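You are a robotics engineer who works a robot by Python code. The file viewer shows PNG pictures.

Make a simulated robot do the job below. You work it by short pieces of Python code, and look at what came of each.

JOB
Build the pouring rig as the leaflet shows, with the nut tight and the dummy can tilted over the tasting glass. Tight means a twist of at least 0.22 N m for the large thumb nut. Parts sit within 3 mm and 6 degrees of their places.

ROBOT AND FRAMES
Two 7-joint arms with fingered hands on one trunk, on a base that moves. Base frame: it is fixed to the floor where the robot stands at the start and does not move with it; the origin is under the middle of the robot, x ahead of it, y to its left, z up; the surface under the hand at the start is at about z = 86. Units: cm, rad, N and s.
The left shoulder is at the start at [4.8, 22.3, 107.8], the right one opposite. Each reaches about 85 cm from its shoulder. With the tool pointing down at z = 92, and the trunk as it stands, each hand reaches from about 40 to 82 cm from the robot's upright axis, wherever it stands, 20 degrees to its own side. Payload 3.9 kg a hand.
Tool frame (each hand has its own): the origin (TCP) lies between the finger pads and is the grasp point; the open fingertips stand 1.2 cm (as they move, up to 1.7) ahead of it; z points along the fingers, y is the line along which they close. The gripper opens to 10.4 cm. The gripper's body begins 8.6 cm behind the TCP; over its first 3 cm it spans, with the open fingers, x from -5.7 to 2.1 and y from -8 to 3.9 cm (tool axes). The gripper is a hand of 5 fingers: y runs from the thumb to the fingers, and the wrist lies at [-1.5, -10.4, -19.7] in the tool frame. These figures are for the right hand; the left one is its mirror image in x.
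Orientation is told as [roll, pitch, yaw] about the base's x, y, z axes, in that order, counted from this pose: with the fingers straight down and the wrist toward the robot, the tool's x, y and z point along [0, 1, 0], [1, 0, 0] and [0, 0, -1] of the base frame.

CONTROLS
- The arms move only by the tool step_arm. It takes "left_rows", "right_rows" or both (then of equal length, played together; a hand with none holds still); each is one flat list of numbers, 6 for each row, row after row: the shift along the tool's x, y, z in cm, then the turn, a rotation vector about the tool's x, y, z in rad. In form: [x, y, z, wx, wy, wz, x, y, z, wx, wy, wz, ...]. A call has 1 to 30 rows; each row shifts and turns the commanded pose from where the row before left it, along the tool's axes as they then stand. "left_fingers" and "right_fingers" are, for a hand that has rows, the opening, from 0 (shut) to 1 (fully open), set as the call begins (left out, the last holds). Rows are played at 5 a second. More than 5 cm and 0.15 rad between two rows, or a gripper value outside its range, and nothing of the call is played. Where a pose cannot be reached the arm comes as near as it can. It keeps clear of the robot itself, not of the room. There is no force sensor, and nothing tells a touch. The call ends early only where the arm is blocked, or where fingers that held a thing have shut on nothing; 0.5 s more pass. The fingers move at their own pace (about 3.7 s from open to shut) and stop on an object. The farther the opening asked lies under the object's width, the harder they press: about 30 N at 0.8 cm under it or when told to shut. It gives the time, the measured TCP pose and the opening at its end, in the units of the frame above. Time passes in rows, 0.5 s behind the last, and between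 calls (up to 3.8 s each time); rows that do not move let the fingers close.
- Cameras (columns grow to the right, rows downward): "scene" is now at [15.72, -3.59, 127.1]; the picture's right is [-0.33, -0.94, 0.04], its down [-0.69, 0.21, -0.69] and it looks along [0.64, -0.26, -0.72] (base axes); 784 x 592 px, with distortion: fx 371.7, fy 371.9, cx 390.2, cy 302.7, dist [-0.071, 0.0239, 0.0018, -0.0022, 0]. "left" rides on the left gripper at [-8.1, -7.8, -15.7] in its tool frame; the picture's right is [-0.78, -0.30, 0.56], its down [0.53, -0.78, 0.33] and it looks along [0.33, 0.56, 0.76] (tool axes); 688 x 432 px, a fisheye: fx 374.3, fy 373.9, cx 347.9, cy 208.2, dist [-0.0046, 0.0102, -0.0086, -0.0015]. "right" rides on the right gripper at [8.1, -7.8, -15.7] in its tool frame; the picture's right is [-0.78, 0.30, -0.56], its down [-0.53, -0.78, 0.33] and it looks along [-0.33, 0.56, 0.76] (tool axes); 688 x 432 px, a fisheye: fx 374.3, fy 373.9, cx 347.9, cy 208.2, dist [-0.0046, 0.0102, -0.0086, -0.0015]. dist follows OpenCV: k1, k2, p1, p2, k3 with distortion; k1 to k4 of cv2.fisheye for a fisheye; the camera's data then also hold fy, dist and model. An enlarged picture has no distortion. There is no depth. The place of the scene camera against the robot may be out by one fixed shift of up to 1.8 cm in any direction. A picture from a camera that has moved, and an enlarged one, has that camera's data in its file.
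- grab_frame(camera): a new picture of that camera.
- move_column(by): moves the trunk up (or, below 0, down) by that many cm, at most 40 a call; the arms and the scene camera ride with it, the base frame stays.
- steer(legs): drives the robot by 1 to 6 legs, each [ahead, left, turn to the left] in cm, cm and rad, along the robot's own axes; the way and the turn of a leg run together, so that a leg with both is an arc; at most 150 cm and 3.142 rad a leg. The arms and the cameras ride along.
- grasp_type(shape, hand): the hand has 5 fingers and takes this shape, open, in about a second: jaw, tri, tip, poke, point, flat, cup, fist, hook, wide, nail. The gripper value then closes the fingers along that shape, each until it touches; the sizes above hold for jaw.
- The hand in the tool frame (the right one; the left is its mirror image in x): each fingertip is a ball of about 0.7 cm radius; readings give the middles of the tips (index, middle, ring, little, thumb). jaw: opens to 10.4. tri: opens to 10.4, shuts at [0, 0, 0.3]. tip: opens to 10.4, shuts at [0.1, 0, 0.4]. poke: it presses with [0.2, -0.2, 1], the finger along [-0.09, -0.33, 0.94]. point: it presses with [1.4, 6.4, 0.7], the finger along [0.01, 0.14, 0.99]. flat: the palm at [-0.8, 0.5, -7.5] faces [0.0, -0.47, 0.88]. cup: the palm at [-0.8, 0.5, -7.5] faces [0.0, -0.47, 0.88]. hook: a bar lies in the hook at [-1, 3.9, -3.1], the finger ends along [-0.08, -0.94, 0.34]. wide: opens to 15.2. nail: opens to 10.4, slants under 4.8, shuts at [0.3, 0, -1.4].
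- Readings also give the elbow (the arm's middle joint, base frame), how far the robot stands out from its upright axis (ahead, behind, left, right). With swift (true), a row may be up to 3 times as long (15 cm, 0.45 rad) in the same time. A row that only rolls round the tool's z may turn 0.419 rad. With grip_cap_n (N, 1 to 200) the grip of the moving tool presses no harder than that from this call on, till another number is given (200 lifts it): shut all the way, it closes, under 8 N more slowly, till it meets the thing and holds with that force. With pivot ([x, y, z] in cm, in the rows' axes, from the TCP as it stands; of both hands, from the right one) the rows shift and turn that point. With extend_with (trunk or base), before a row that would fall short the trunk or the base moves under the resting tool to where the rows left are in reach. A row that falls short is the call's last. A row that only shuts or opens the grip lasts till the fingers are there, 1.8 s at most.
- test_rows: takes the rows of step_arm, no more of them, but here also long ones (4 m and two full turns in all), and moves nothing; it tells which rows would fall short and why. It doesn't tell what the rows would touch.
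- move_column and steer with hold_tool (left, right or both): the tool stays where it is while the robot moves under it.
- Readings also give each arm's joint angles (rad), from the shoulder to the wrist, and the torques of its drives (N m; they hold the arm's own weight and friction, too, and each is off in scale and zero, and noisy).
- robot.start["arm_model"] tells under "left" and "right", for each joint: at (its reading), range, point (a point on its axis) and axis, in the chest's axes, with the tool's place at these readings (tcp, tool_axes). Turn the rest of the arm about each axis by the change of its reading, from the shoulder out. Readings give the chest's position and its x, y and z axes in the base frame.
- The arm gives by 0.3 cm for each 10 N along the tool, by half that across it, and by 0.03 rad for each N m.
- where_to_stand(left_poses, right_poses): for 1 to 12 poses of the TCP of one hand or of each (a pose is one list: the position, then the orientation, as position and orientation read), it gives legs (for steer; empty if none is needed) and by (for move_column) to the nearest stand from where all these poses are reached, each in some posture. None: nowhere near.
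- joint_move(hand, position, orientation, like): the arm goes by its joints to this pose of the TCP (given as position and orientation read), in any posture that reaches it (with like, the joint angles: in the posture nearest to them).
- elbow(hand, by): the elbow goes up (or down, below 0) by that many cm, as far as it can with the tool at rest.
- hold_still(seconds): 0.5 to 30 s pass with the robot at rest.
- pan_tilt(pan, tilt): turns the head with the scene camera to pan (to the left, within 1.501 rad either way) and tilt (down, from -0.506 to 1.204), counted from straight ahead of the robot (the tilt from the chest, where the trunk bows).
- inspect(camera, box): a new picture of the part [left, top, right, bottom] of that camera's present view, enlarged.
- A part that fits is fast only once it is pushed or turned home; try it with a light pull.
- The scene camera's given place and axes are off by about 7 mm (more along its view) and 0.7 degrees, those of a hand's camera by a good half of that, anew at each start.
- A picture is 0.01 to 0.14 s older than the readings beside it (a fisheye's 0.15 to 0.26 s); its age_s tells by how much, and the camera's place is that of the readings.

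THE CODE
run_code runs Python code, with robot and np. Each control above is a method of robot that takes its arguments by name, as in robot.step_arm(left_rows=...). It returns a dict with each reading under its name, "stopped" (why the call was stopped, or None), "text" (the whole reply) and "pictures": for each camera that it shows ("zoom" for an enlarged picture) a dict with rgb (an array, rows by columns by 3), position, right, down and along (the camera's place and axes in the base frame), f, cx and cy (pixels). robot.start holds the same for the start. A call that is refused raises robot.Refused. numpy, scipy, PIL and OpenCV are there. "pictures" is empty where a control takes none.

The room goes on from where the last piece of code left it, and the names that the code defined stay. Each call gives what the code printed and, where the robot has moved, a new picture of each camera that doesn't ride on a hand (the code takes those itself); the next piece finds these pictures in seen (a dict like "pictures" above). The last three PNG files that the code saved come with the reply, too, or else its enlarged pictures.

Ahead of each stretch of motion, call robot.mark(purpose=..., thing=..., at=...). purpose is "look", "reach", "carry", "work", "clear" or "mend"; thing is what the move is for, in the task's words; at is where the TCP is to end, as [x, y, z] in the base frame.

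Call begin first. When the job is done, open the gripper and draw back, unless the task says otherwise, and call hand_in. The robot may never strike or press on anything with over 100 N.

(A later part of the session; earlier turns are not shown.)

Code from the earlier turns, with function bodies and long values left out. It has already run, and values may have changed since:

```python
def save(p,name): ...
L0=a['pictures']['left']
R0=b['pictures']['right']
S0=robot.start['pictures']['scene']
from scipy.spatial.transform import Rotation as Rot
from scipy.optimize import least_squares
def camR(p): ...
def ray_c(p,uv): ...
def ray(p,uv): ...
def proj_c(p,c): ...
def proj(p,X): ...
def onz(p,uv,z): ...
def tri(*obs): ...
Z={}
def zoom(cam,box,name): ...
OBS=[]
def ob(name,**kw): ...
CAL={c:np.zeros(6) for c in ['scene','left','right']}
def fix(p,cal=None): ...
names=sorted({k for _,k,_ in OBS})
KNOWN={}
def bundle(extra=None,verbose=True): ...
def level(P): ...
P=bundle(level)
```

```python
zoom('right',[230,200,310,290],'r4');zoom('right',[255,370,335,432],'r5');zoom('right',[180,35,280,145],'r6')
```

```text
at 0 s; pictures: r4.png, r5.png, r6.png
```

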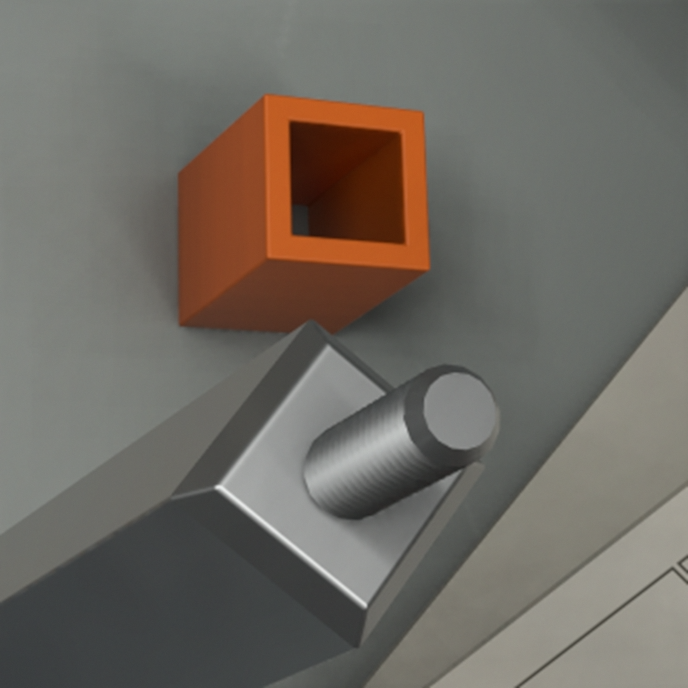

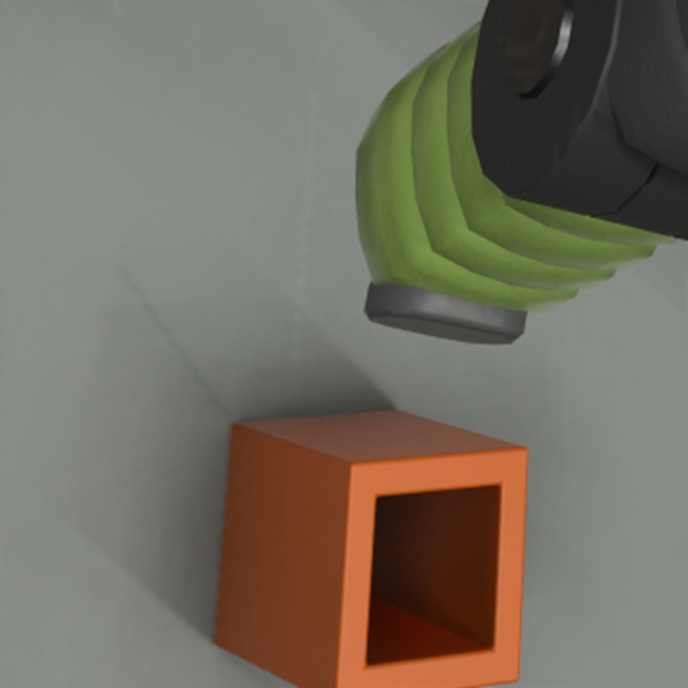

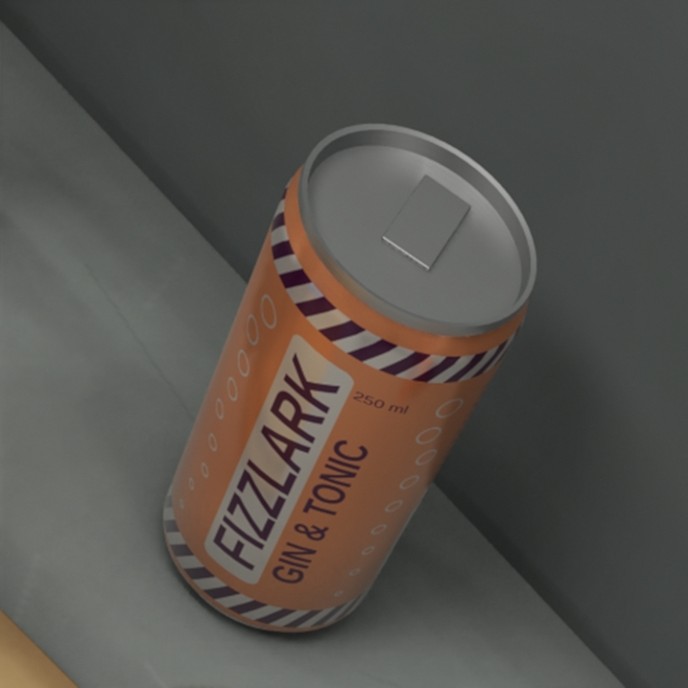

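```python
ob('s5',aL=(280,202),aB=(392,127),aR=(532,208),aF=(423,284),aLb=(250,409),aFb=(385,491))
ob('r4',aL=(265,96),aB=(423,112),aR=(429,269),aF=(267,258),aLb=(179,174),aFb=(179,324))
ob('s6',cL=(308,202),cB=(415,114),cR=(601,235),cF=(496,328),cLb=(185,395),cFb=(358,517))
ob('r5',cL=(351,463),cB=(526,448),cR=(519,680),cLb=(232,424),cFb=(215,642))
ob('s7',tFL=(348,363),tFR=(493,360),tBL=(301,296),uFL=(330,401),uFR=(511,396),uBL=(268,318),stud2=(450,106))
ob('r4',tFL=(220,487),tFR=(366,607),tBL=(329,346),uFL=(173,496),uFR=(359,647),uBL=(311,320),stud2=(459,410))
P=bundle(level)
for n in P:
    if n[0] in 'actus': print(n,P[n])
d=lambda a,b:(round(np.linalg.norm(P[a]-P[b]),3),round(np.degrees(np.arctan2(*(P[b]-P[a])[1::-1])),1))
for a,b in [('aL','aB'),('aF','aR'),('aF','aL'),('aR','aB'),('cL','cB'),('cR','cB'),('tFL','tBL'),('tFR','tFL'),('uFL','uBL'),('uFR','uFL'),('pFL','pBL'),('pFR','pBR'),('pFR','pFL'),('pBR','pBL')]: print(a,b,d(a,b))
q=[onz(fix(Z['r4']),uv,P['aL'][2]) for uv in [(289,120),(402,132),(406,244),(292,235)]]
print([np.linalg.norm(q[i]-q[i-1]) for i in range(4)])
q=[onz(fix(Z['r5']),uv,P['cL'][2]) for uv in [(375,495),(501,484),(494,649),(366,665)]]
print([np.linalg.norm(q[i]-q[i-1]) for i in range(4)],np.mean(q,0))
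q=[onz(fix(Z['l1']),uv,P['kBL'][2]) for uv in [(301,170),(383,145),(416,198),(330,223)]]
print([np.linalg.norm(q[i]-q[i-1]) for i in range(4)],np.mean(q,0))
zoom('scene',[585,315,715,420],'s8');zoom('scene',[290,145,400,250],'s9');zoom('left',[410,320,490,390],'l3')
```

```text
scene [0.658 0.877 1.234] [-1.033  0.065 -0.274]
left [-0.01  -0.006 -0.029] [-0.141 -0.068 -0.024]
right [-0.004 -0.03  -0.046] [-0.283 -0.099  0.114]
rms 0.027915573118209906 worst [('r1', 'wBR', np.float64(0.09)), ('s4', 'pFR', np.float64(0.09)), ('s1', 'wBR', np.float64(0.07)), ('s1', 'kBR', np.float64(0.06)), ('s1', 'bFR', np.float64(0.06))]
aB [ 60.962 -30.602  89.066]
aF [ 56.877 -29.312  89.049]
aFb [ 56.878 -29.322  84.536]
aL [ 59.576 -27.933  89.008]
aLb [ 59.544 -27.948  84.509]
aR [ 58.327 -32.014  88.989]
cB [ 39.495 -45.079  89.256]
cFb [ 35.637 -43.324  84.686]
cL [ 38.484 -42.268  89.222]
cLb [ 38.457 -42.288  84.673]
cR [ 36.667 -46.182  89.196]
stud [ 45.939 -26.611 112.218]
stud2 [ 45.955 -26.618 112.264]
tBL [ 46.859 -26.009 110.009]
tFL [ 45.31  -25.716 110.006]
tFR [ 45.008 -27.272 110.013]
uBL [ 47.134 -25.845 109.668]
uFL [ 45.157 -25.474 109.702]
uFR [ 44.783 -27.451 109.711]
aL aB (np.float64(3.008), np.float64(-62.6))
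aF aR (np.float64(3.067), np.float64(-61.8))
aF aL (np.float64(3.031), np.float64(27.1))
aR aB (np.float64(2.991), np.float64(28.2))
cL cB (np.float64(2.988), np.float64(-70.2))
cR cB (np.float64(3.036), np.float64(21.3))
tFL tBL (np.float64(1.576), np.float64(-10.7))
tFR tFL (np.float64(1.585), np.float64(79.0))
uFL uBL (np.float64(2.011), np.float64(-10.6))
uFR uFL (np.float64(2.013), np.float64(79.3))
pFL pBL (np.float64(18.115), np.float64(-10.8))
pFR pBR (np.float64(18.072), np.float64(-10.7))
pFR pFL (np.float64(18.139), np.float64(79.5))
pBR pBL (np.float64(18.094), np.float64(79.4))
[np.float64(2.1420549304197682), np.float64(2.161389327475465), np.float64(2.138849933395809), np.float64(2.1489452752157985)]
[np.float64(2.143975230842081), np.float64(2.156676044813813), np.float64(2.141324158128743), np.float64(2.1392940299513006)] [ 37.564 -44.221  89.222]
[np.float64(2.169118885453752), np.float64(2.1229400606927027), np.float64(2.1289735555992637), np.float64(2.1370917784552086)] [61.79  -5.169 99.354]
at 0 s; pictures: s8.png, s9.png, l3.png
```

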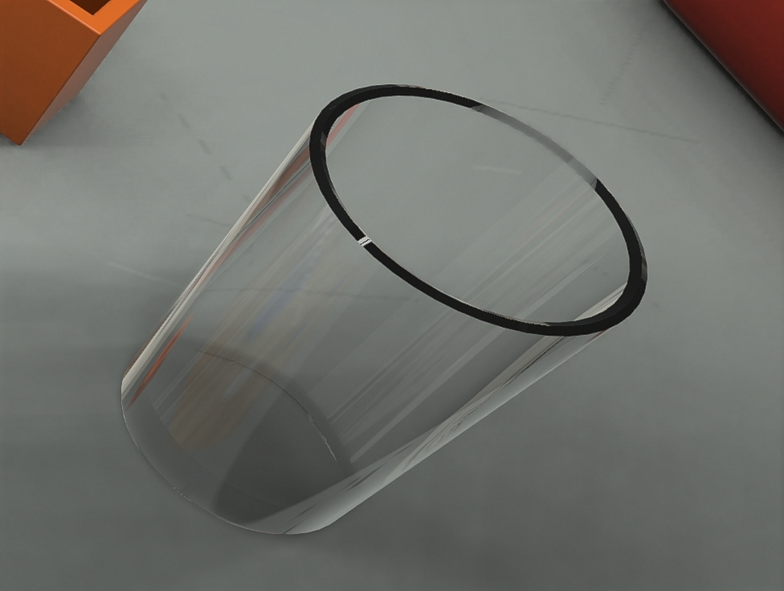

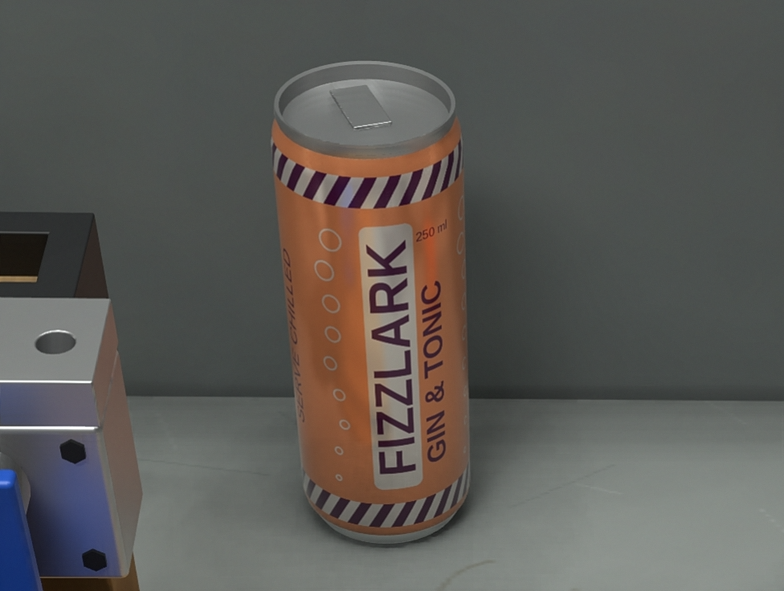

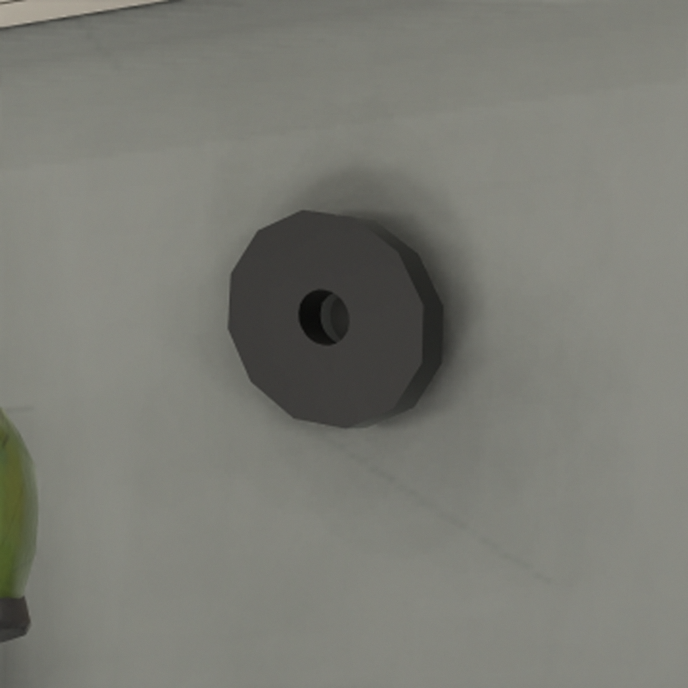

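```python
def circ(z_name,pts,z):
    p=fix(Z[z_name]) if isinstance(z_name,str) else z_name
    q=np.array([onz(p,uv,z)[:2] for uv in pts])
    A=np.c_[2*q,np.ones(len(q))];s=np.linalg.lstsq(A,(q**2).sum(1),rcond=None)[0];r=np.sqrt(s[2]+s[0]**2+s[1]**2)
    return s[:2],round(2*r,3),round(float(np.std(np.linalg.norm(q-s[:2],axis=1))),3)
print('glass bottom',circ('s8',[(122,410),(140,455),(180,496),(230,524),(280,535),(310,532)],84.75))
for z in [93,94,95,96]: print('rim',z,circ('s8',[(310,145),(330,103),(395,85),(480,105),(600,180),(647,275),(625,320),(565,336),(470,313),(360,246)],z))
print('ring out',circ('s4',[(163,360),(195,298),(260,281),(330,305),(369,375),(340,437),(275,458),(200,430)],86.5))
print('ring in',circ('s4',[(180,360),(205,310),(260,295),(320,314),(353,375),(330,425),(275,443),(210,418)],86.5))
print('ring r3',circ('r3',[(264,320),(300,258),(360,240),(415,287),(380,345),(320,368)],86.5))
for z in [97.5,98,98.5]:
  print('can',z,circ('s9',[(274,108),(300,76),(365,61),(430,73),(456,102),(430,133),(365,146),(305,137)],z),circ('r6',[(300,185),(325,137),(375,124),(460,152),(520,210),(537,265),(510,313),(465,326),(380,300),(320,243)],z))
for z in [92,92.5,93]:
  print('cup',z,circ('s1',[(234,428),(260,382),(335,355),(395,372),(418,408),(390,455),(315,480),(255,463)],z),circ('l1',[(341,505),(372,452),(450,433),(545,462),(606,540),(575,598),(495,617),(400,587)],z))
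print('cup in',circ('l1',[(355,507),(384,460),(452,443),(540,471),(590,538),(562,588),(492,604),(408,578)],92.5))
print('washer',circ('s3',[(460,288),(480,248),(528,231),(570,244),(584,275),(563,314),(515,332),(475,318)],86.6),circ('l2',[(423,180),(445,148),(490,141),(565,165),(606,222),(585,257),(540,265),(465,238)],86.6))
print('washer hole',circ('s3',[(507,281),(522,267),(537,278),(522,292)],86.6))
print('pin',circ('l2',[(400,362),(425,344),(460,357),(474,385),(450,403),(415,390)],88.35))
print('hole',circ('l1',[(482,260),(505,245),(529,259),(506,275)],99.45))
zoom('scene',[40,305,115,370],'s10');zoom('right',[15,25,165,175],'r7');zoom('scene',[228,175,318,275],'s11')
```

```text
glass bottom (array([ 27.049, -42.393]), np.float64(4.959), 0.013)
rim 93 (array([ 27.494, -43.723]), np.float64(6.292), 0.043)
rim 94 (array([ 27.132, -42.517]), np.float64(6.1), 0.042)
rim 95 (array([ 26.77, -41.31]), np.float64(5.907), 0.041)
rim 96 (array([ 26.409, -40.103]), np.float64(5.714), 0.039)
ring out (array([ 37.103, -18.897]), np.float64(6.358), 0.015)
ring in (array([ 37.076, -18.91 ]), np.float64(5.336), 0.023)
ring r3 (array([ 36.999, -18.718]), np.float64(6.365), 0.036)
can 97.5 (array([ 70.819, -16.254]), np.float64(5.136), 0.045) (array([ 70.316, -15.861]), np.float64(5.152), 0.022)
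can 98 (array([ 69.84 , -16.042]), np.float64(5.045), 0.044) (array([ 69.823, -15.942]), np.float64(5.073), 0.021)
can 98.5 (array([ 68.86, -15.83]), np.float64(4.953), 0.043) (array([ 69.33 , -16.023]), np.float64(4.995), 0.021)
cup 92 (array([52.391, -2.455]), np.float64(6.244), 0.037) (array([52.165, -2.476]), np.float64(6.203), 0.055)
cup 92.5 (array([51.845, -2.483]), np.float64(6.151), 0.037) (array([52.141, -2.333]), np.float64(6.127), 0.054)
cup 93 (array([51.299, -2.511]), np.float64(6.058), 0.036) (array([52.116, -2.19 ]), np.float64(6.051), 0.053)
cup in (array([52.141, -2.37 ]), np.float64(5.388), 0.047)
washer (array([43.697, -3.95 ]), np.float64(3.647), 0.013) (array([43.695, -3.964]), np.float64(3.674), 0.015)
washer hole (array([43.709, -3.943]), np.float64(0.897), 0.006)
pin (array([40.501,  1.365]), np.float64(1.552), 0.036)
hole (array([57.58 , -5.973]), np.float64(0.954), 0.009)
at 0 s; pictures: s10.png, r7.png, s11.png
```

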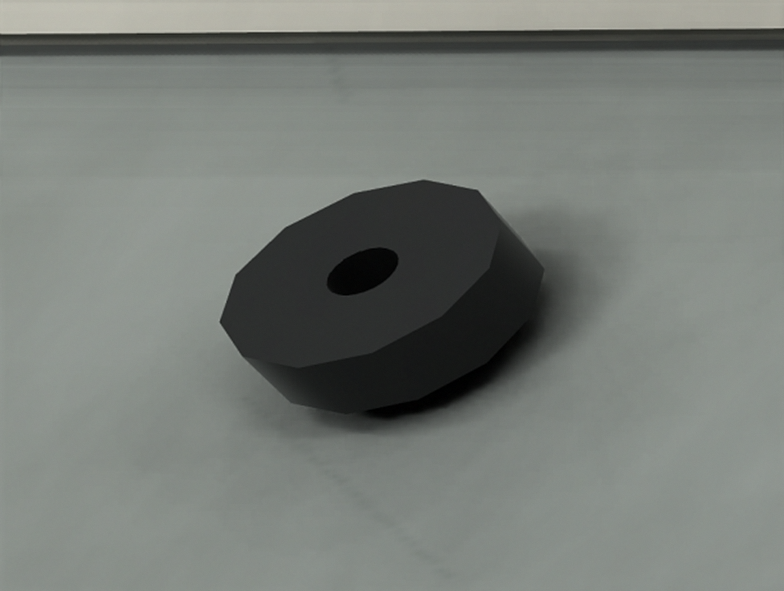

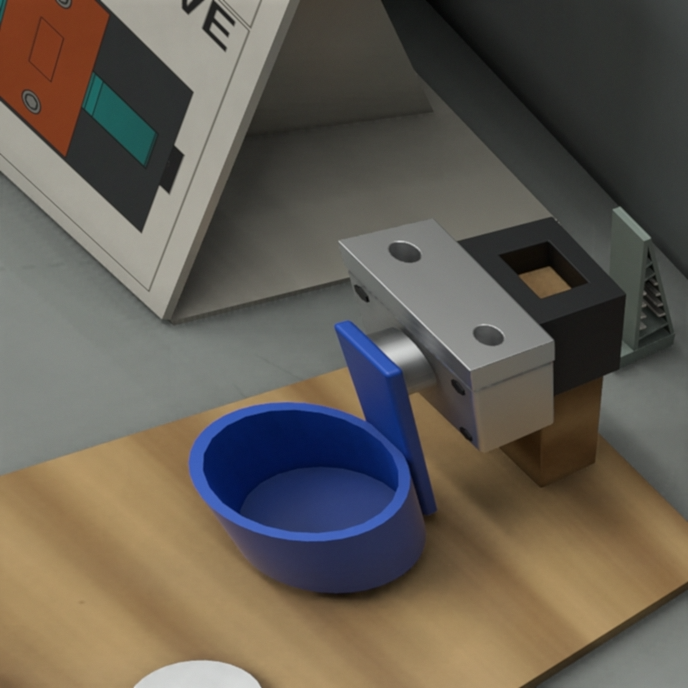

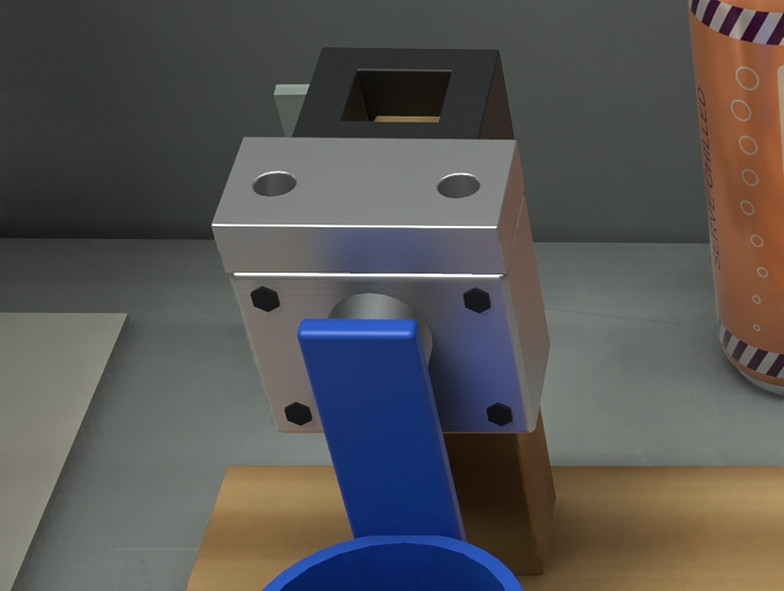

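```python
T=lambda *a: tri(*[(fix(Z[a[i]]),a[i+1]) for i in range(0,len(a),2)])
print('nut',T('s10',(363,271),'l3',(324,317)))
ob('s10',nut=(363,271));ob('l3',nut=(324,317))
ob('s9',tab1=(354,128),tab2=(391,123));ob('r6',tab1=(384,238),tab2=(428,268))
P=bundle(level)
print('nut',P['nut'])
nz=P['nut'][2]
q=np.array([onz(fix(Z['s10']),uv,nz) for uv in [(220,322),(235,275),(286,227),(355,193),(424,180),(478,190),(499,222),(489,267),(441,316),(371,353),(299,368),(244,357)]])
print(np.linalg.norm(q[:,:2]-q[:,:2].mean(0),axis=1),np.degrees(np.arctan2(*(q-q.mean(0))[:,1::-1].T)))
def zline(zn,uv,xy):
    o,d=ray(fix(Z[zn]),uv);t=((np.array(xy)-o[:2])@d[:2])/(d[:2]@d[:2]);X=o+t*d;return round(X[2],3),round(np.linalg.norm(X[:2]-xy),3)
print('nut side bottom',zline('s10',(292,402),q[11,:2]),zline('s10',(347,413),q[10,:2]),zline('s10',(545,270),q[6,:2]))
print('black bottom',zline('r7',(619,370),P['kBR'][:2]),P['kBR'])
print('silver bottom',zline('r7',(553,421),P['bBR'][:2]),zline('r7',(484,449),P['bFR'][:2]),zline('s11',(535,432),P['bFR'][:2]))
print('arm top',T('s11',(300,330),'r7',(335,326)),T('s11',(417,330),'r7',(387,377)))
print('bolts',T('s11',(265,299),'r7',(362,293)),T('s11',(477,300),'r7',(458,387)),T('s11',(500,414),'l1',(497,357)),T('s11',(298,413),'l1',(325,394)))
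hc=np.mean([onz(fix(Z['l1']),uv,P['kBL'][2]) for uv in [(301,170),(383,145),(416,198),(330,223)]],0);print(hc)
c=onz(fix(Z['l1']),(383,145),P['kBL'][2]);print('wood top',zline('l1',(370,167),c[:2]))
print('collar top',zline('s5',(620,467),P['uFL'][:2]),zline('s5',(770,459),P['uFR'][:2]))
for z in [87.5,88,88.5,89]: print('cup bottom',z,circ('s1',[(262,535),(290,562),(335,571),(385,562),(420,537),(435,505)],z))
for z in [88,88.5,89]: print('cup floor',z,circ('l1',[(360,483),(410,467),(470,477),(525,515),(541,560),(520,597)],z))
for n in ['hL','hR','bBL','bBR','bFL','bFR','kBL','kBR','wash','pin1','pin2','wFL','pFL','stud2','aFb','cFb']: print(n,P[n])
```

```text
nut (array([56.075, 23.87 , 86.102]), [0.034, 0.034])
scene [0.626 0.937 1.243] [-0.975  0.105 -0.264]
left [-0.011 -0.003 -0.041] [-0.148 -0.081 -0.037]
right [-0.002 -0.033 -0.033] [-0.315 -0.11   0.126]
rms 0.027629381153425035 worst [('r1', 'wBR', np.float64(0.1)), ('s4', 'pFR', np.float64(0.08)), ('s1', 'wBR', np.float64(0.08)), ('s4', 'pBR', np.float64(0.06)), ('s1', 'kBR', np.float64(0.06))]
nut [56.079 23.863 86.084]
[1.725 1.731 1.72  1.715 1.718 1.734 1.699 1.716 1.712 1.72  1.731 1.728] [ 105.226   75.386   44.641   14.405  -15.401  -45.164  -74.103 -104.175 -135.146 -165.505  165.112  135.91 ]
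nut side bottom (np.float64(84.98), np.float64(0.006)) (np.float64(84.97), np.float64(0.012)) (np.float64(84.904), np.float64(0.023))
black bottom (np.float64(94.387), np.float64(0.143)) [63.165 -7.638 99.359]
silver bottom (np.float64(94.198), np.float64(0.067)) (np.float64(94.29), np.float64(0.22)) (np.float64(93.938), np.float64(0.104))
arm top (array([55.281, -2.199, 98.017]), [0.018, 0.018]) (array([54.551, -4.488, 98.111]), [0.005, 0.005])
bolts (array([57.292, -1.532, 97.566]), [0.019, 0.019]) (array([56.032, -5.851, 97.6  ]), [0.014, 0.014]) (array([56.052, -5.889, 94.453]), [0.006, 0.006]) (array([57.306, -1.571, 94.438]), [0.006, 0.006])
[61.799 -5.176 99.333]
wood top (np.float64(97.868), np.float64(0.105))
collar top (np.float64(95.844), np.float64(0.097)) (np.float64(95.824), np.float64(0.083))
cup bottom 87.5 (array([52.152, -2.409]), np.float64(6.422), 0.03)
cup bottom 88 (array([51.673, -2.434]), np.float64(6.338), 0.03)
cup bottom 88.5 (array([51.194, -2.459]), np.float64(6.254), 0.03)
cup bottom 89 (array([50.715, -2.484]), np.float64(6.169), 0.029)
cup floor 88 (array([52.238, -2.423]), np.float64(5.522), 0.021)
cup floor 88.5 (array([52.215, -2.294]), np.float64(5.46), 0.021)
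cup floor 89 (array([52.192, -2.165]), np.float64(5.399), 0.02)
hL [58.661 -2.263 99.455]
hR [57.594 -5.97  99.457]
bBL [60.659 -1.793 99.446]
bBR [58.977 -7.44  99.443]
bFL [57.506 -0.925 99.439]
bFR [55.866 -6.478 99.443]
kBL [64.285 -3.789 99.333]
kBR [63.165 -7.638 99.359]
wash [43.672 -3.934 86.609]
pin1 [41.767  5.782 88.418]
pin2 [40.499  1.367 88.431]
wFL [39.495  9.061 85.871]
pFL [ 32.986 -12.953  86.052]
stud2 [ 45.959 -26.626 112.243]
aFb [ 56.845 -29.319  84.567]
cFb [ 35.618 -43.313  84.694]
at 0 s; pictures: none, as the robot has not moved
```

```python
AM=robot.start['arm_model'];ST=dict(robot.start)
RD=np.array([[0,1,0],[1,0,0],[0,0,-1.]]).T
def o2R(o): return Rot.from_euler('xyz',o).as_matrix()@RD
def R2o(R): return Rot.from_matrix(R@RD.T).as_euler('xyz')
def Rz(a): return Rot.from_euler('z',a,degrees=True).as_matrix()
def Ry_(a): return Rot.from_euler('y',a,degrees=True).as_matrix()
def Rx_(a): return Rot.from_euler('x',a,degrees=True).as_matrix()
def down(yaw,pitch=0,roll=0): return Rz(yaw)@Ry_(pitch)@Rx_(roll)@RD
def orth(M):
    u,s,vt=np.linalg.svd(M);return u@vt
def rodr(a,t):
    K=np.array([[0,-a[2],a[1]],[a[2],0,-a[0]],[-a[1],a[0],0]]);return np.eye(3)+np.sin(t)*K+(1-np.cos(t))*K@K
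MOD={}
for h in AM:
    m=AM[h];ax=np.array(m['axis']);MOD[h]=dict(at=np.array(m['at']),lo=np.array(m['range'])[:,0],hi=np.array(m['range'])[:,1],pt=np.array(m['point']),ax=ax/np.linalg.norm(ax,axis=1,keepdims=True),tcp=np.array(m['tcp']),R=orth(np.array(m['tool_axes']).T))
def fk(h,q):
    m=MOD[h];R=np.eye(3);t=np.zeros(3);pts=[];axs=[]
    for i in range(7):
        pts.append(R@m['pt'][i]+t);axs.append(R@m['ax'][i])
        Ri=rodr(m['ax'][i],q[i]-m['at'][i]);t=t+R@(m['pt'][i]-Ri@m['pt'][i]);R=R@Ri
    return R@m['tcp']+t,R@m['R'],np.array(pts),np.array(axs)
def chest(dz=0,st=None):
    st=st or ST
    return np.array(st['chest position'])+[0,0,dz],orth(np.array(st['chest axes']).T)
def ik(h,p,R,q0,ch,mar=0.03,it=60):
    m=MOD[h];cp,cR=ch;p=cR.T@(np.array(p)-cp);R=cR.T@R;q=np.array(q0,float);lo=m['lo']+mar;hi=m['hi']-mar;q=np.clip(q,lo,hi)
    for k in range(it):
        x,Rx,pts,axs=fk(h,q);E=R@Rx.T
        w=0.5*np.array([E[2,1]-E[1,2],E[0,2]-E[2,0],E[1,0]-E[0,1]]);s=np.linalg.norm(w);a=np.arctan2(s,(np.trace(E)-1)/2);w=w*a/max(s,1e-9)
        e=np.r_[(p-x)/30,w]
        if np.linalg.norm(e)<1e-3: return q,True,pts@cR.T+cp
        J=np.r_[np.cross(axs,x-pts).T/30,axs.T]
        for _ in range(3):
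            dq=J.T@np.linalg.solve(J@J.T+1e-3*np.eye(6),e)
            bad=((q<=lo+1e-9)&(dq<0))|((q>=hi-1e-9)&(dq>0))
            if not bad.any(): break
            J=J.copy();J[:,bad]=0
        dq*=min(1,0.4/max(abs(dq).max(),1e-9));q=np.clip(q+dq,lo,hi)
    return q,False,pts@cR.T+cp
rng=np.random.default_rng(0)
def feas(h,p,R,ch,n=4):
    m=MOD[h]
    seeds=[ST[h+'_joint angles']]+[rng.uniform(m['lo'],m['hi']) for _ in range(n)]
    for s in seeds:
        q,ok,pts=ik(h,p,R,s,ch,it=40)
        if ok: return q
import time;t0=time.time()
sites={'post':(46,-26.6,113),'postHi':(46,-26.6,119),'slA':(58.9,-30,88),'slC':(37.6,-44.2,88),'glass':(27,-42.4,93),'ring':(37,-18.9,94),'head':(58,-4,98),'wash':(43.7,-3.9,87),'pin':(41.8,5.8,88),'nut':(56,23.9,86),'can':(69.8,-16,96),'cup':(36,-24.7,116)}
yaws=range(-180,180,30);print(list(yaws))
for dz in [0,15]:
  for h in ['right','left']:
    for n,p in sites.items():
        if h=='left' and n in('slA','slC','glass','ring'): continue
        print(dz,h,n.ljust(7),[y for y in yaws if feas(h,p,down(y),chest(dz),2) is not None])
print(time.time()-t0)
```

```text
[-180, -150, -120, -90, -60, -30, 0, 30, 60, 90, 120, 150]
0 right post    [-90, -60, -30, 0, 30, 60, 90]
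0 right postHi  [-90, -60, -30, 0, 30, 60, 90]
0 right slA     [-150, -120, -90, -60, -30, 0, 30, 60, 90, 120]
0 right slC     [-180, -150, -120, -90, -60, -30, 0, 30, 60, 90, 120, 150]
0 right glass   [-180, -150, -120, 0, 30, 60, 90, 120, 150]
0 right ring    [-180, -150, -120, -90, -60, -30, 30, 60, 90, 150]
0 right head    [-90, -60, -30, 0, 30, 60, 120]
0 right wash    [-180, -150, -120, -90, -60, -30, 0, 30, 60, 90, 120]
0 right pin     [-180, -150, -120, -90, -60, -30, 0, 30, 60, 120, 150]
0 right nut     [30, 60]
0 right can     [-60, -30, 0, 30]
0 right cup     [-60, -30, 0, 30, 60, 90, 120]
0 left post    [-60]
0 left postHi  []
0 left head    [-90, -60, -30, 0, 30, 60]
0 left wash    [-180, -150, -120, -90, -60, -30, 0, 30, 60, 90, 120, 150]
0 left pin     [-180, -150, -120, -90, -60, -30, 0, 30, 60, 90, 150]
0 left nut     [-180, -150, -120, -90, -60, -30, 0, 30, 60, 90, 120, 150]
0 left can     []
0 left cup     [-120, -90, -60, -30]
15 right post    [-180, -150, -120, -90, -60, -30, 0, 30, 60, 90, 120, 150]
15 right postHi  [-180, -150, -120, -90, -60, -30, 0, 30, 60, 90, 120, 150]
15 right slA     [-120, -90, -60, -30, 0, 30, 60, 90]
15 right slC     [-180, -150, -120, -90, -60, -30, 0, 30, 60, 90, 120, 150]
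15 right glass   [-180, -150, -120, -90, 0, 30, 60, 90, 120, 150]
15 right ring    [-150, -120, -90, -60, -30, 30, 60, 120]
15 right head    [-90, -60, -30, 0, 30, 120]
15 right wash    [-150, -120, -90, -60, -30, 0, 30, 60, 120]
15 right pin     [-150, -120, -90, -60, -30, 0, 30, 60, 90]
15 right nut     []
15 right can     [-60, -30, 0, 30, 60]
15 right cup     [-180, -150, -120, -90, -60, -30, 0, 30, 60, 90, 150]
15 left post    [-90, -60, -30]
15 left postHi  [-90, -60, -30]
15 left head    [-120, -90, -60, -30, 0, 30, 60]
15 left wash    [-180, -150, -120, -90, -60, -30, 0, 30, 60, 90]
15 left pin     [-180, -150, -120, -90, -60, -30, 0, 30, 60, 120]
15 left nut     [-120, -90, -60, -30, 0, 30, 60, 90, 120, 150]
15 left can     []
15 left cup     [-120, -90, -60, -30]
4.9014809131622314
at 0 s; pictures: none, as the robot has not moved
```

```python
S0['cam']='scene';L0['cam']='left';R0['cam']='right';Z['S0']=S0;Z['L0']=L0;Z['R0']=R0
s=fix(S0)
for n,uv in dict(leafFL=(490,287),leafFR=(722,284),leafBL=(464,216),wall1=(200,214),wall2=(440,216),tab1=(0,470),tab2=(780,438),lf2FR=(193,307),lf2F=(0,309),lf2BR=(227,229),tray1=(698,315),tray2=(745,366)).items(): print(n,onz(s,uv,84.65))
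a=onz(s,(490,287),84.65);b=onz(s,(722,284),84.65);e=(b-a)/np.linalg.norm(b-a)
o,dd=ray(s,(776,88));print('topR',o+dd*((b-o)@e)/(dd@e))
o,dd=ray(s,(508,74));print('topL',o+dd*((a-o)@e)/(dd@e))
print('leaf2 top',T('S0',(163,70),'L0',(456,51)))
for dz in [10,14,18]:
    for z in [112]:
        q=np.array(ST['right_joint angles']);q0,ok,_=ik('right',(46,-26.6,z),down(0),q,chest(dz));out=[]
        for sg in [-1,1]:
            q=q0;y=0
            while abs(y)<300:
                q2,ok,pts=ik('right',(46,-26.6,z),down(y+5*sg),q,chest(dz))
                if not ok or abs(q2-q).max()>.4: break
                y+=5*sg;q=q2
            print(dz,y,q,pts[3])
```

```text
leafFL [ 49.612 -35.     84.65 ]
leafFR [ 38.566 -76.836  84.65 ]
leafBL [ 68.781 -40.035  84.65 ]
wall1 [82.795  8.654 84.65 ]
wall2 [ 69.966 -35.353  84.65 ]
tab1 [40.016 28.323 84.65 ]
tab2 [ 15.648 -57.776  84.65 ]
lf2FR [58.271  9.426 84.65 ]
lf2F [65.854 36.103 84.65 ]
lf2BR [76.453  3.941 84.65 ]
tray1 [ 34.354 -65.462  84.65 ]
tray2 [ 24.727 -63.819  84.65 ]
topR [ 53.481 -80.774 111.585]
topL [ 63.696 -38.719 111.532]
leaf2 top (array([ 72.445,   4.95 , 111.606]), [0.034, 0.034])
10 -300 [ 2.779  1.02  -2.536  1.803 -0.71   0.962  2.469] [ 14.814 -49.574 132.938]
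10 35 [ 1.396  1.109 -0.699  1.974 -1.594  1.537 -2.953] [ 17.432 -52.489 116.25 ]
14 -300 [ 2.701  1.06  -2.536  1.851 -0.782  0.885  2.472] [ 15.36  -50.271 135.193]
14 35 [ 1.299  1.163 -0.734  2.025 -1.631  1.419 -2.964] [ 17.937 -52.27  120.189]
18 -300 [ 2.612  1.088 -2.536  1.884 -0.846  0.806  2.465] [ 16.028 -50.731 137.58 ]
18 35 [ 1.221  1.209 -0.793  2.059 -1.678  1.295 -2.972] [ 15.975 -53.058 127.333]
at 0 s; pictures: none, as the robot has not moved
```

```python
def upd(r):
    global ST
    for k,v in r.items():
        if k not in('pictures',): ST[k]=v
    return r
robot.mark(purpose='reach',thing='first orange spacer sleeve',at=[37.6,-44.2,88])
r=upd(robot.move_column(by=16,hold_tool='both'));print(r['text'])
r=upd(robot.pan_tilt(pan=-0.62,tilt=0.80));print(r['text'])
```

```text
t: 3.1
left_position: [57.79, 17.29, 117.25]
left_orientation: [0.003, 0.002, -0.001]
left_grip_width: 10.36
left_shape: jaw
left_fingertips: [[-0.54, 5.77, 0.3], [1.1, 5.89, 0.41], [2.83, 5.97, -0.01], [4.33, 5.72, -1.89], [0.08, -5.9, 0.15]]
left_joint angles: [1.429, 0.546, -0.934, 1.543, 0.909, -1.676, 0.742]
left_joint torques: [14.63, 0.36, 5.69, 0.47, -0.6, 0.83, -0.14]
left_elbow: [29.61, 37.95, 121.56]
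right_position: [45.73, -29.5, 114.61]
right_orientation: [0.003, 0.002, 0.001]
right_grip_width: 10.38
right_shape: jaw
right_fingertips: [[0.63, 5.74, 0.29], [-1.04, 5.9, 0.34], [-2.78, 5.86, 0.04], [-4.3, 5.67, -1.9], [-0.05, -5.8, 0.26]]
right_joint angles: [1.285, 1.11, -0.871, 2.042, -1.977, 1.581, -2.353]
right_joint torques: [13.04, 2.35, 7.52, -0.83, -0.44, -0.53, -0.01]
right_elbow: [16.85, -50.92, 121.2]
trunk travel left (down, up): [-35.9, 3.2]
robot x, y, heading: [0.05, -0.01, 0.002]
stands out: [65.5, 32.7, 45.9, 58.8]
chest position: [-2.62, -0.18, 124.57]
chest axes: [[1.0, 0.0, -0.0063], [0.0, 1.0, 0.0008], [0.0063, -0.0008, 1.0]]
head pan, tilt: [-0.335, 0.679]
t: 4.3
left_position: [57.79, 17.29, 117.3]
left_orientation: [0.003, 0.002, -0.001]
left_grip_width: 10.36
left_shape: jaw
left_fingertips: [[-0.54, 5.77, 0.3], [1.1, 5.89, 0.41], [2.83, 5.97, -0.01], [4.33, 5.72, -1.89], [0.08, -5.9, 0.15]]
left_joint angles: [1.431, 0.546, -0.934, 1.543, 0.909, -1.677, 0.74]
left_joint torques: [14.53, 0.89, 5.63, 0.83, -0.65, 0.91, -0.13]
left_elbow: [29.76, 37.59, 121.47]
right_position: [45.73, -29.48, 114.66]
right_orientation: [0.003, 0.002, 0.001]
right_grip_width: 10.38
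right_shape: jaw
right_fingertips: [[0.63, 5.74, 0.29], [-1.04, 5.9, 0.34], [-2.78, 5.86, 0.04], [-4.3, 5.67, -1.9], [-0.05, -5.8, 0.26]]
right_joint angles: [1.286, 1.11, -0.871, 2.042, -1.977, 1.583, -2.353]
right_joint torques: [12.45, 2.46, 7.31, -0.92, -0.52, -0.59, 0.03]
right_elbow: [16.85, -50.92, 121.2]
trunk travel left (down, up): [-35.9, 3.2]
robot x, y, heading: [0.05, -0.01, 0.002]
stands out: [65.5, 32.7, 45.9, 58.8]
chest position: [-2.63, -0.17, 124.57]
chest axes: [[1.0, 0.0, -0.0063], [0.0, 1.0, 0.0007], [0.0063, -0.0007, 1.0]]
head pan, tilt: [-0.62, 0.801]
at 4 s; pictures: scene
```

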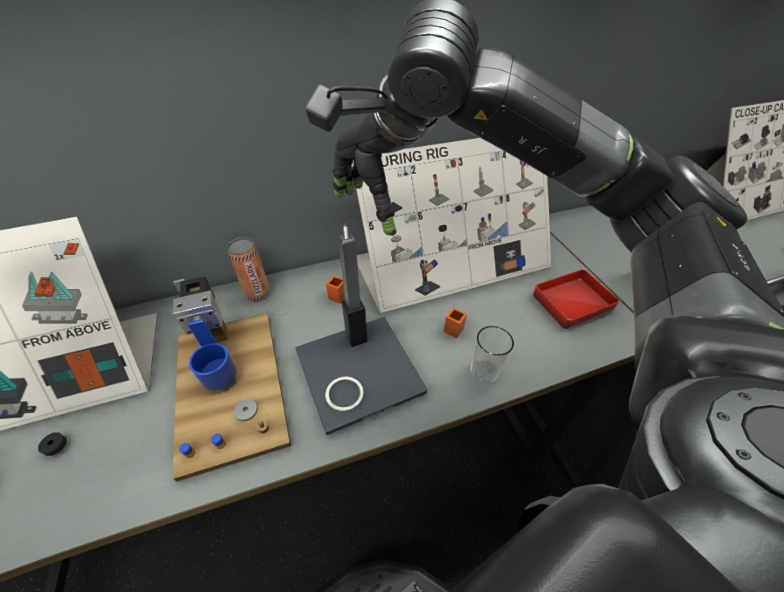

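```python
S1=seen['scene'];S1['cam']='scene';Z['S1']=S1
print({k:v for k,v in S1.items() if k!='rgb'})
def frame(cam,name=None):
    p=robot.grab_frame(camera=cam)['pictures'][cam];p['cam']=cam
    if name: Z[name]=p;save(p,name+'.png')
    return p
def zat(cam,X,w,name):
    p=fix(frame(cam));u,v=proj(p,X)[0];H,W=p['rgb'].shape[:2]
    h=w*(0.75 if cam=='scene' else 1)
    b=[max(0,u-w/2),max(0,v-h/2),min(W,u+w/2),min(H,v+h/2)]
    return zoom(cam,b,name)
zat('scene',[46,-26.6,109],100,'t1');zat('scene',[40,-23,86],150,'t2');zat('scene',[52,-3,90],270,'t3')
for z,ns in [('t1',['stud2','tFL','tFR','tBL','uFL','uFR','uBL','aL','aB']),('t2',['pFL','pFR','pBL','pBR']),('t3',['hL','hR','wash','pin1','pin2','wFL','wFR','wBR'])]:
    print(z,{n:proj(fix(Z[z]),P[n])[0].round(0).tolist() for n in ns})
```

```text
{'position': array([  7.5 ,  -5.84, 143.82]), 'right': array([-0.58 , -0.815,  0.003]), 'down': array([-0.589,  0.417, -0.692]), 'along': array([ 0.563, -0.403, -0.722]), 'f': 371.7, 'cx': 390.2, 'cy': 302.7, 'fy': 371.9, 'dist': array([-0.071,  0.024,  0.002, -0.002,  0.   ]), 'model': 'radial', 'age_s': 0.027, 'cam': 'scene'}
t1 {'stud2': [385.0, 155.0], 'tFL': [370.0, 294.0], 'tFR': [452.0, 272.0], 'tBL': [341.0, 245.0], 'uFL': [364.0, 316.0], 'uFR': [468.0, 288.0], 'uBL': [328.0, 256.0], 'aL': [235.0, 630.0], 'aB': [297.0, 560.0]}
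t2 {'pFL': [234.0, 618.0], 'pFR': [762.0, 395.0], 'pBL': [78.0, 173.0], 'pBR': [538.0, 16.0]}
t3 {'hL': [295.0, 122.0], 'hR': [367.0, 106.0], 'wash': [484.0, 416.0], 'pin1': [306.0, 527.0], 'pin2': [399.0, 499.0], 'wFL': [271.0, 620.0], 'wFR': [610.0, 508.0], 'wBR': [548.0, 146.0]}
at 4 s; pictures: t1.png, t2.png, t3.png
```

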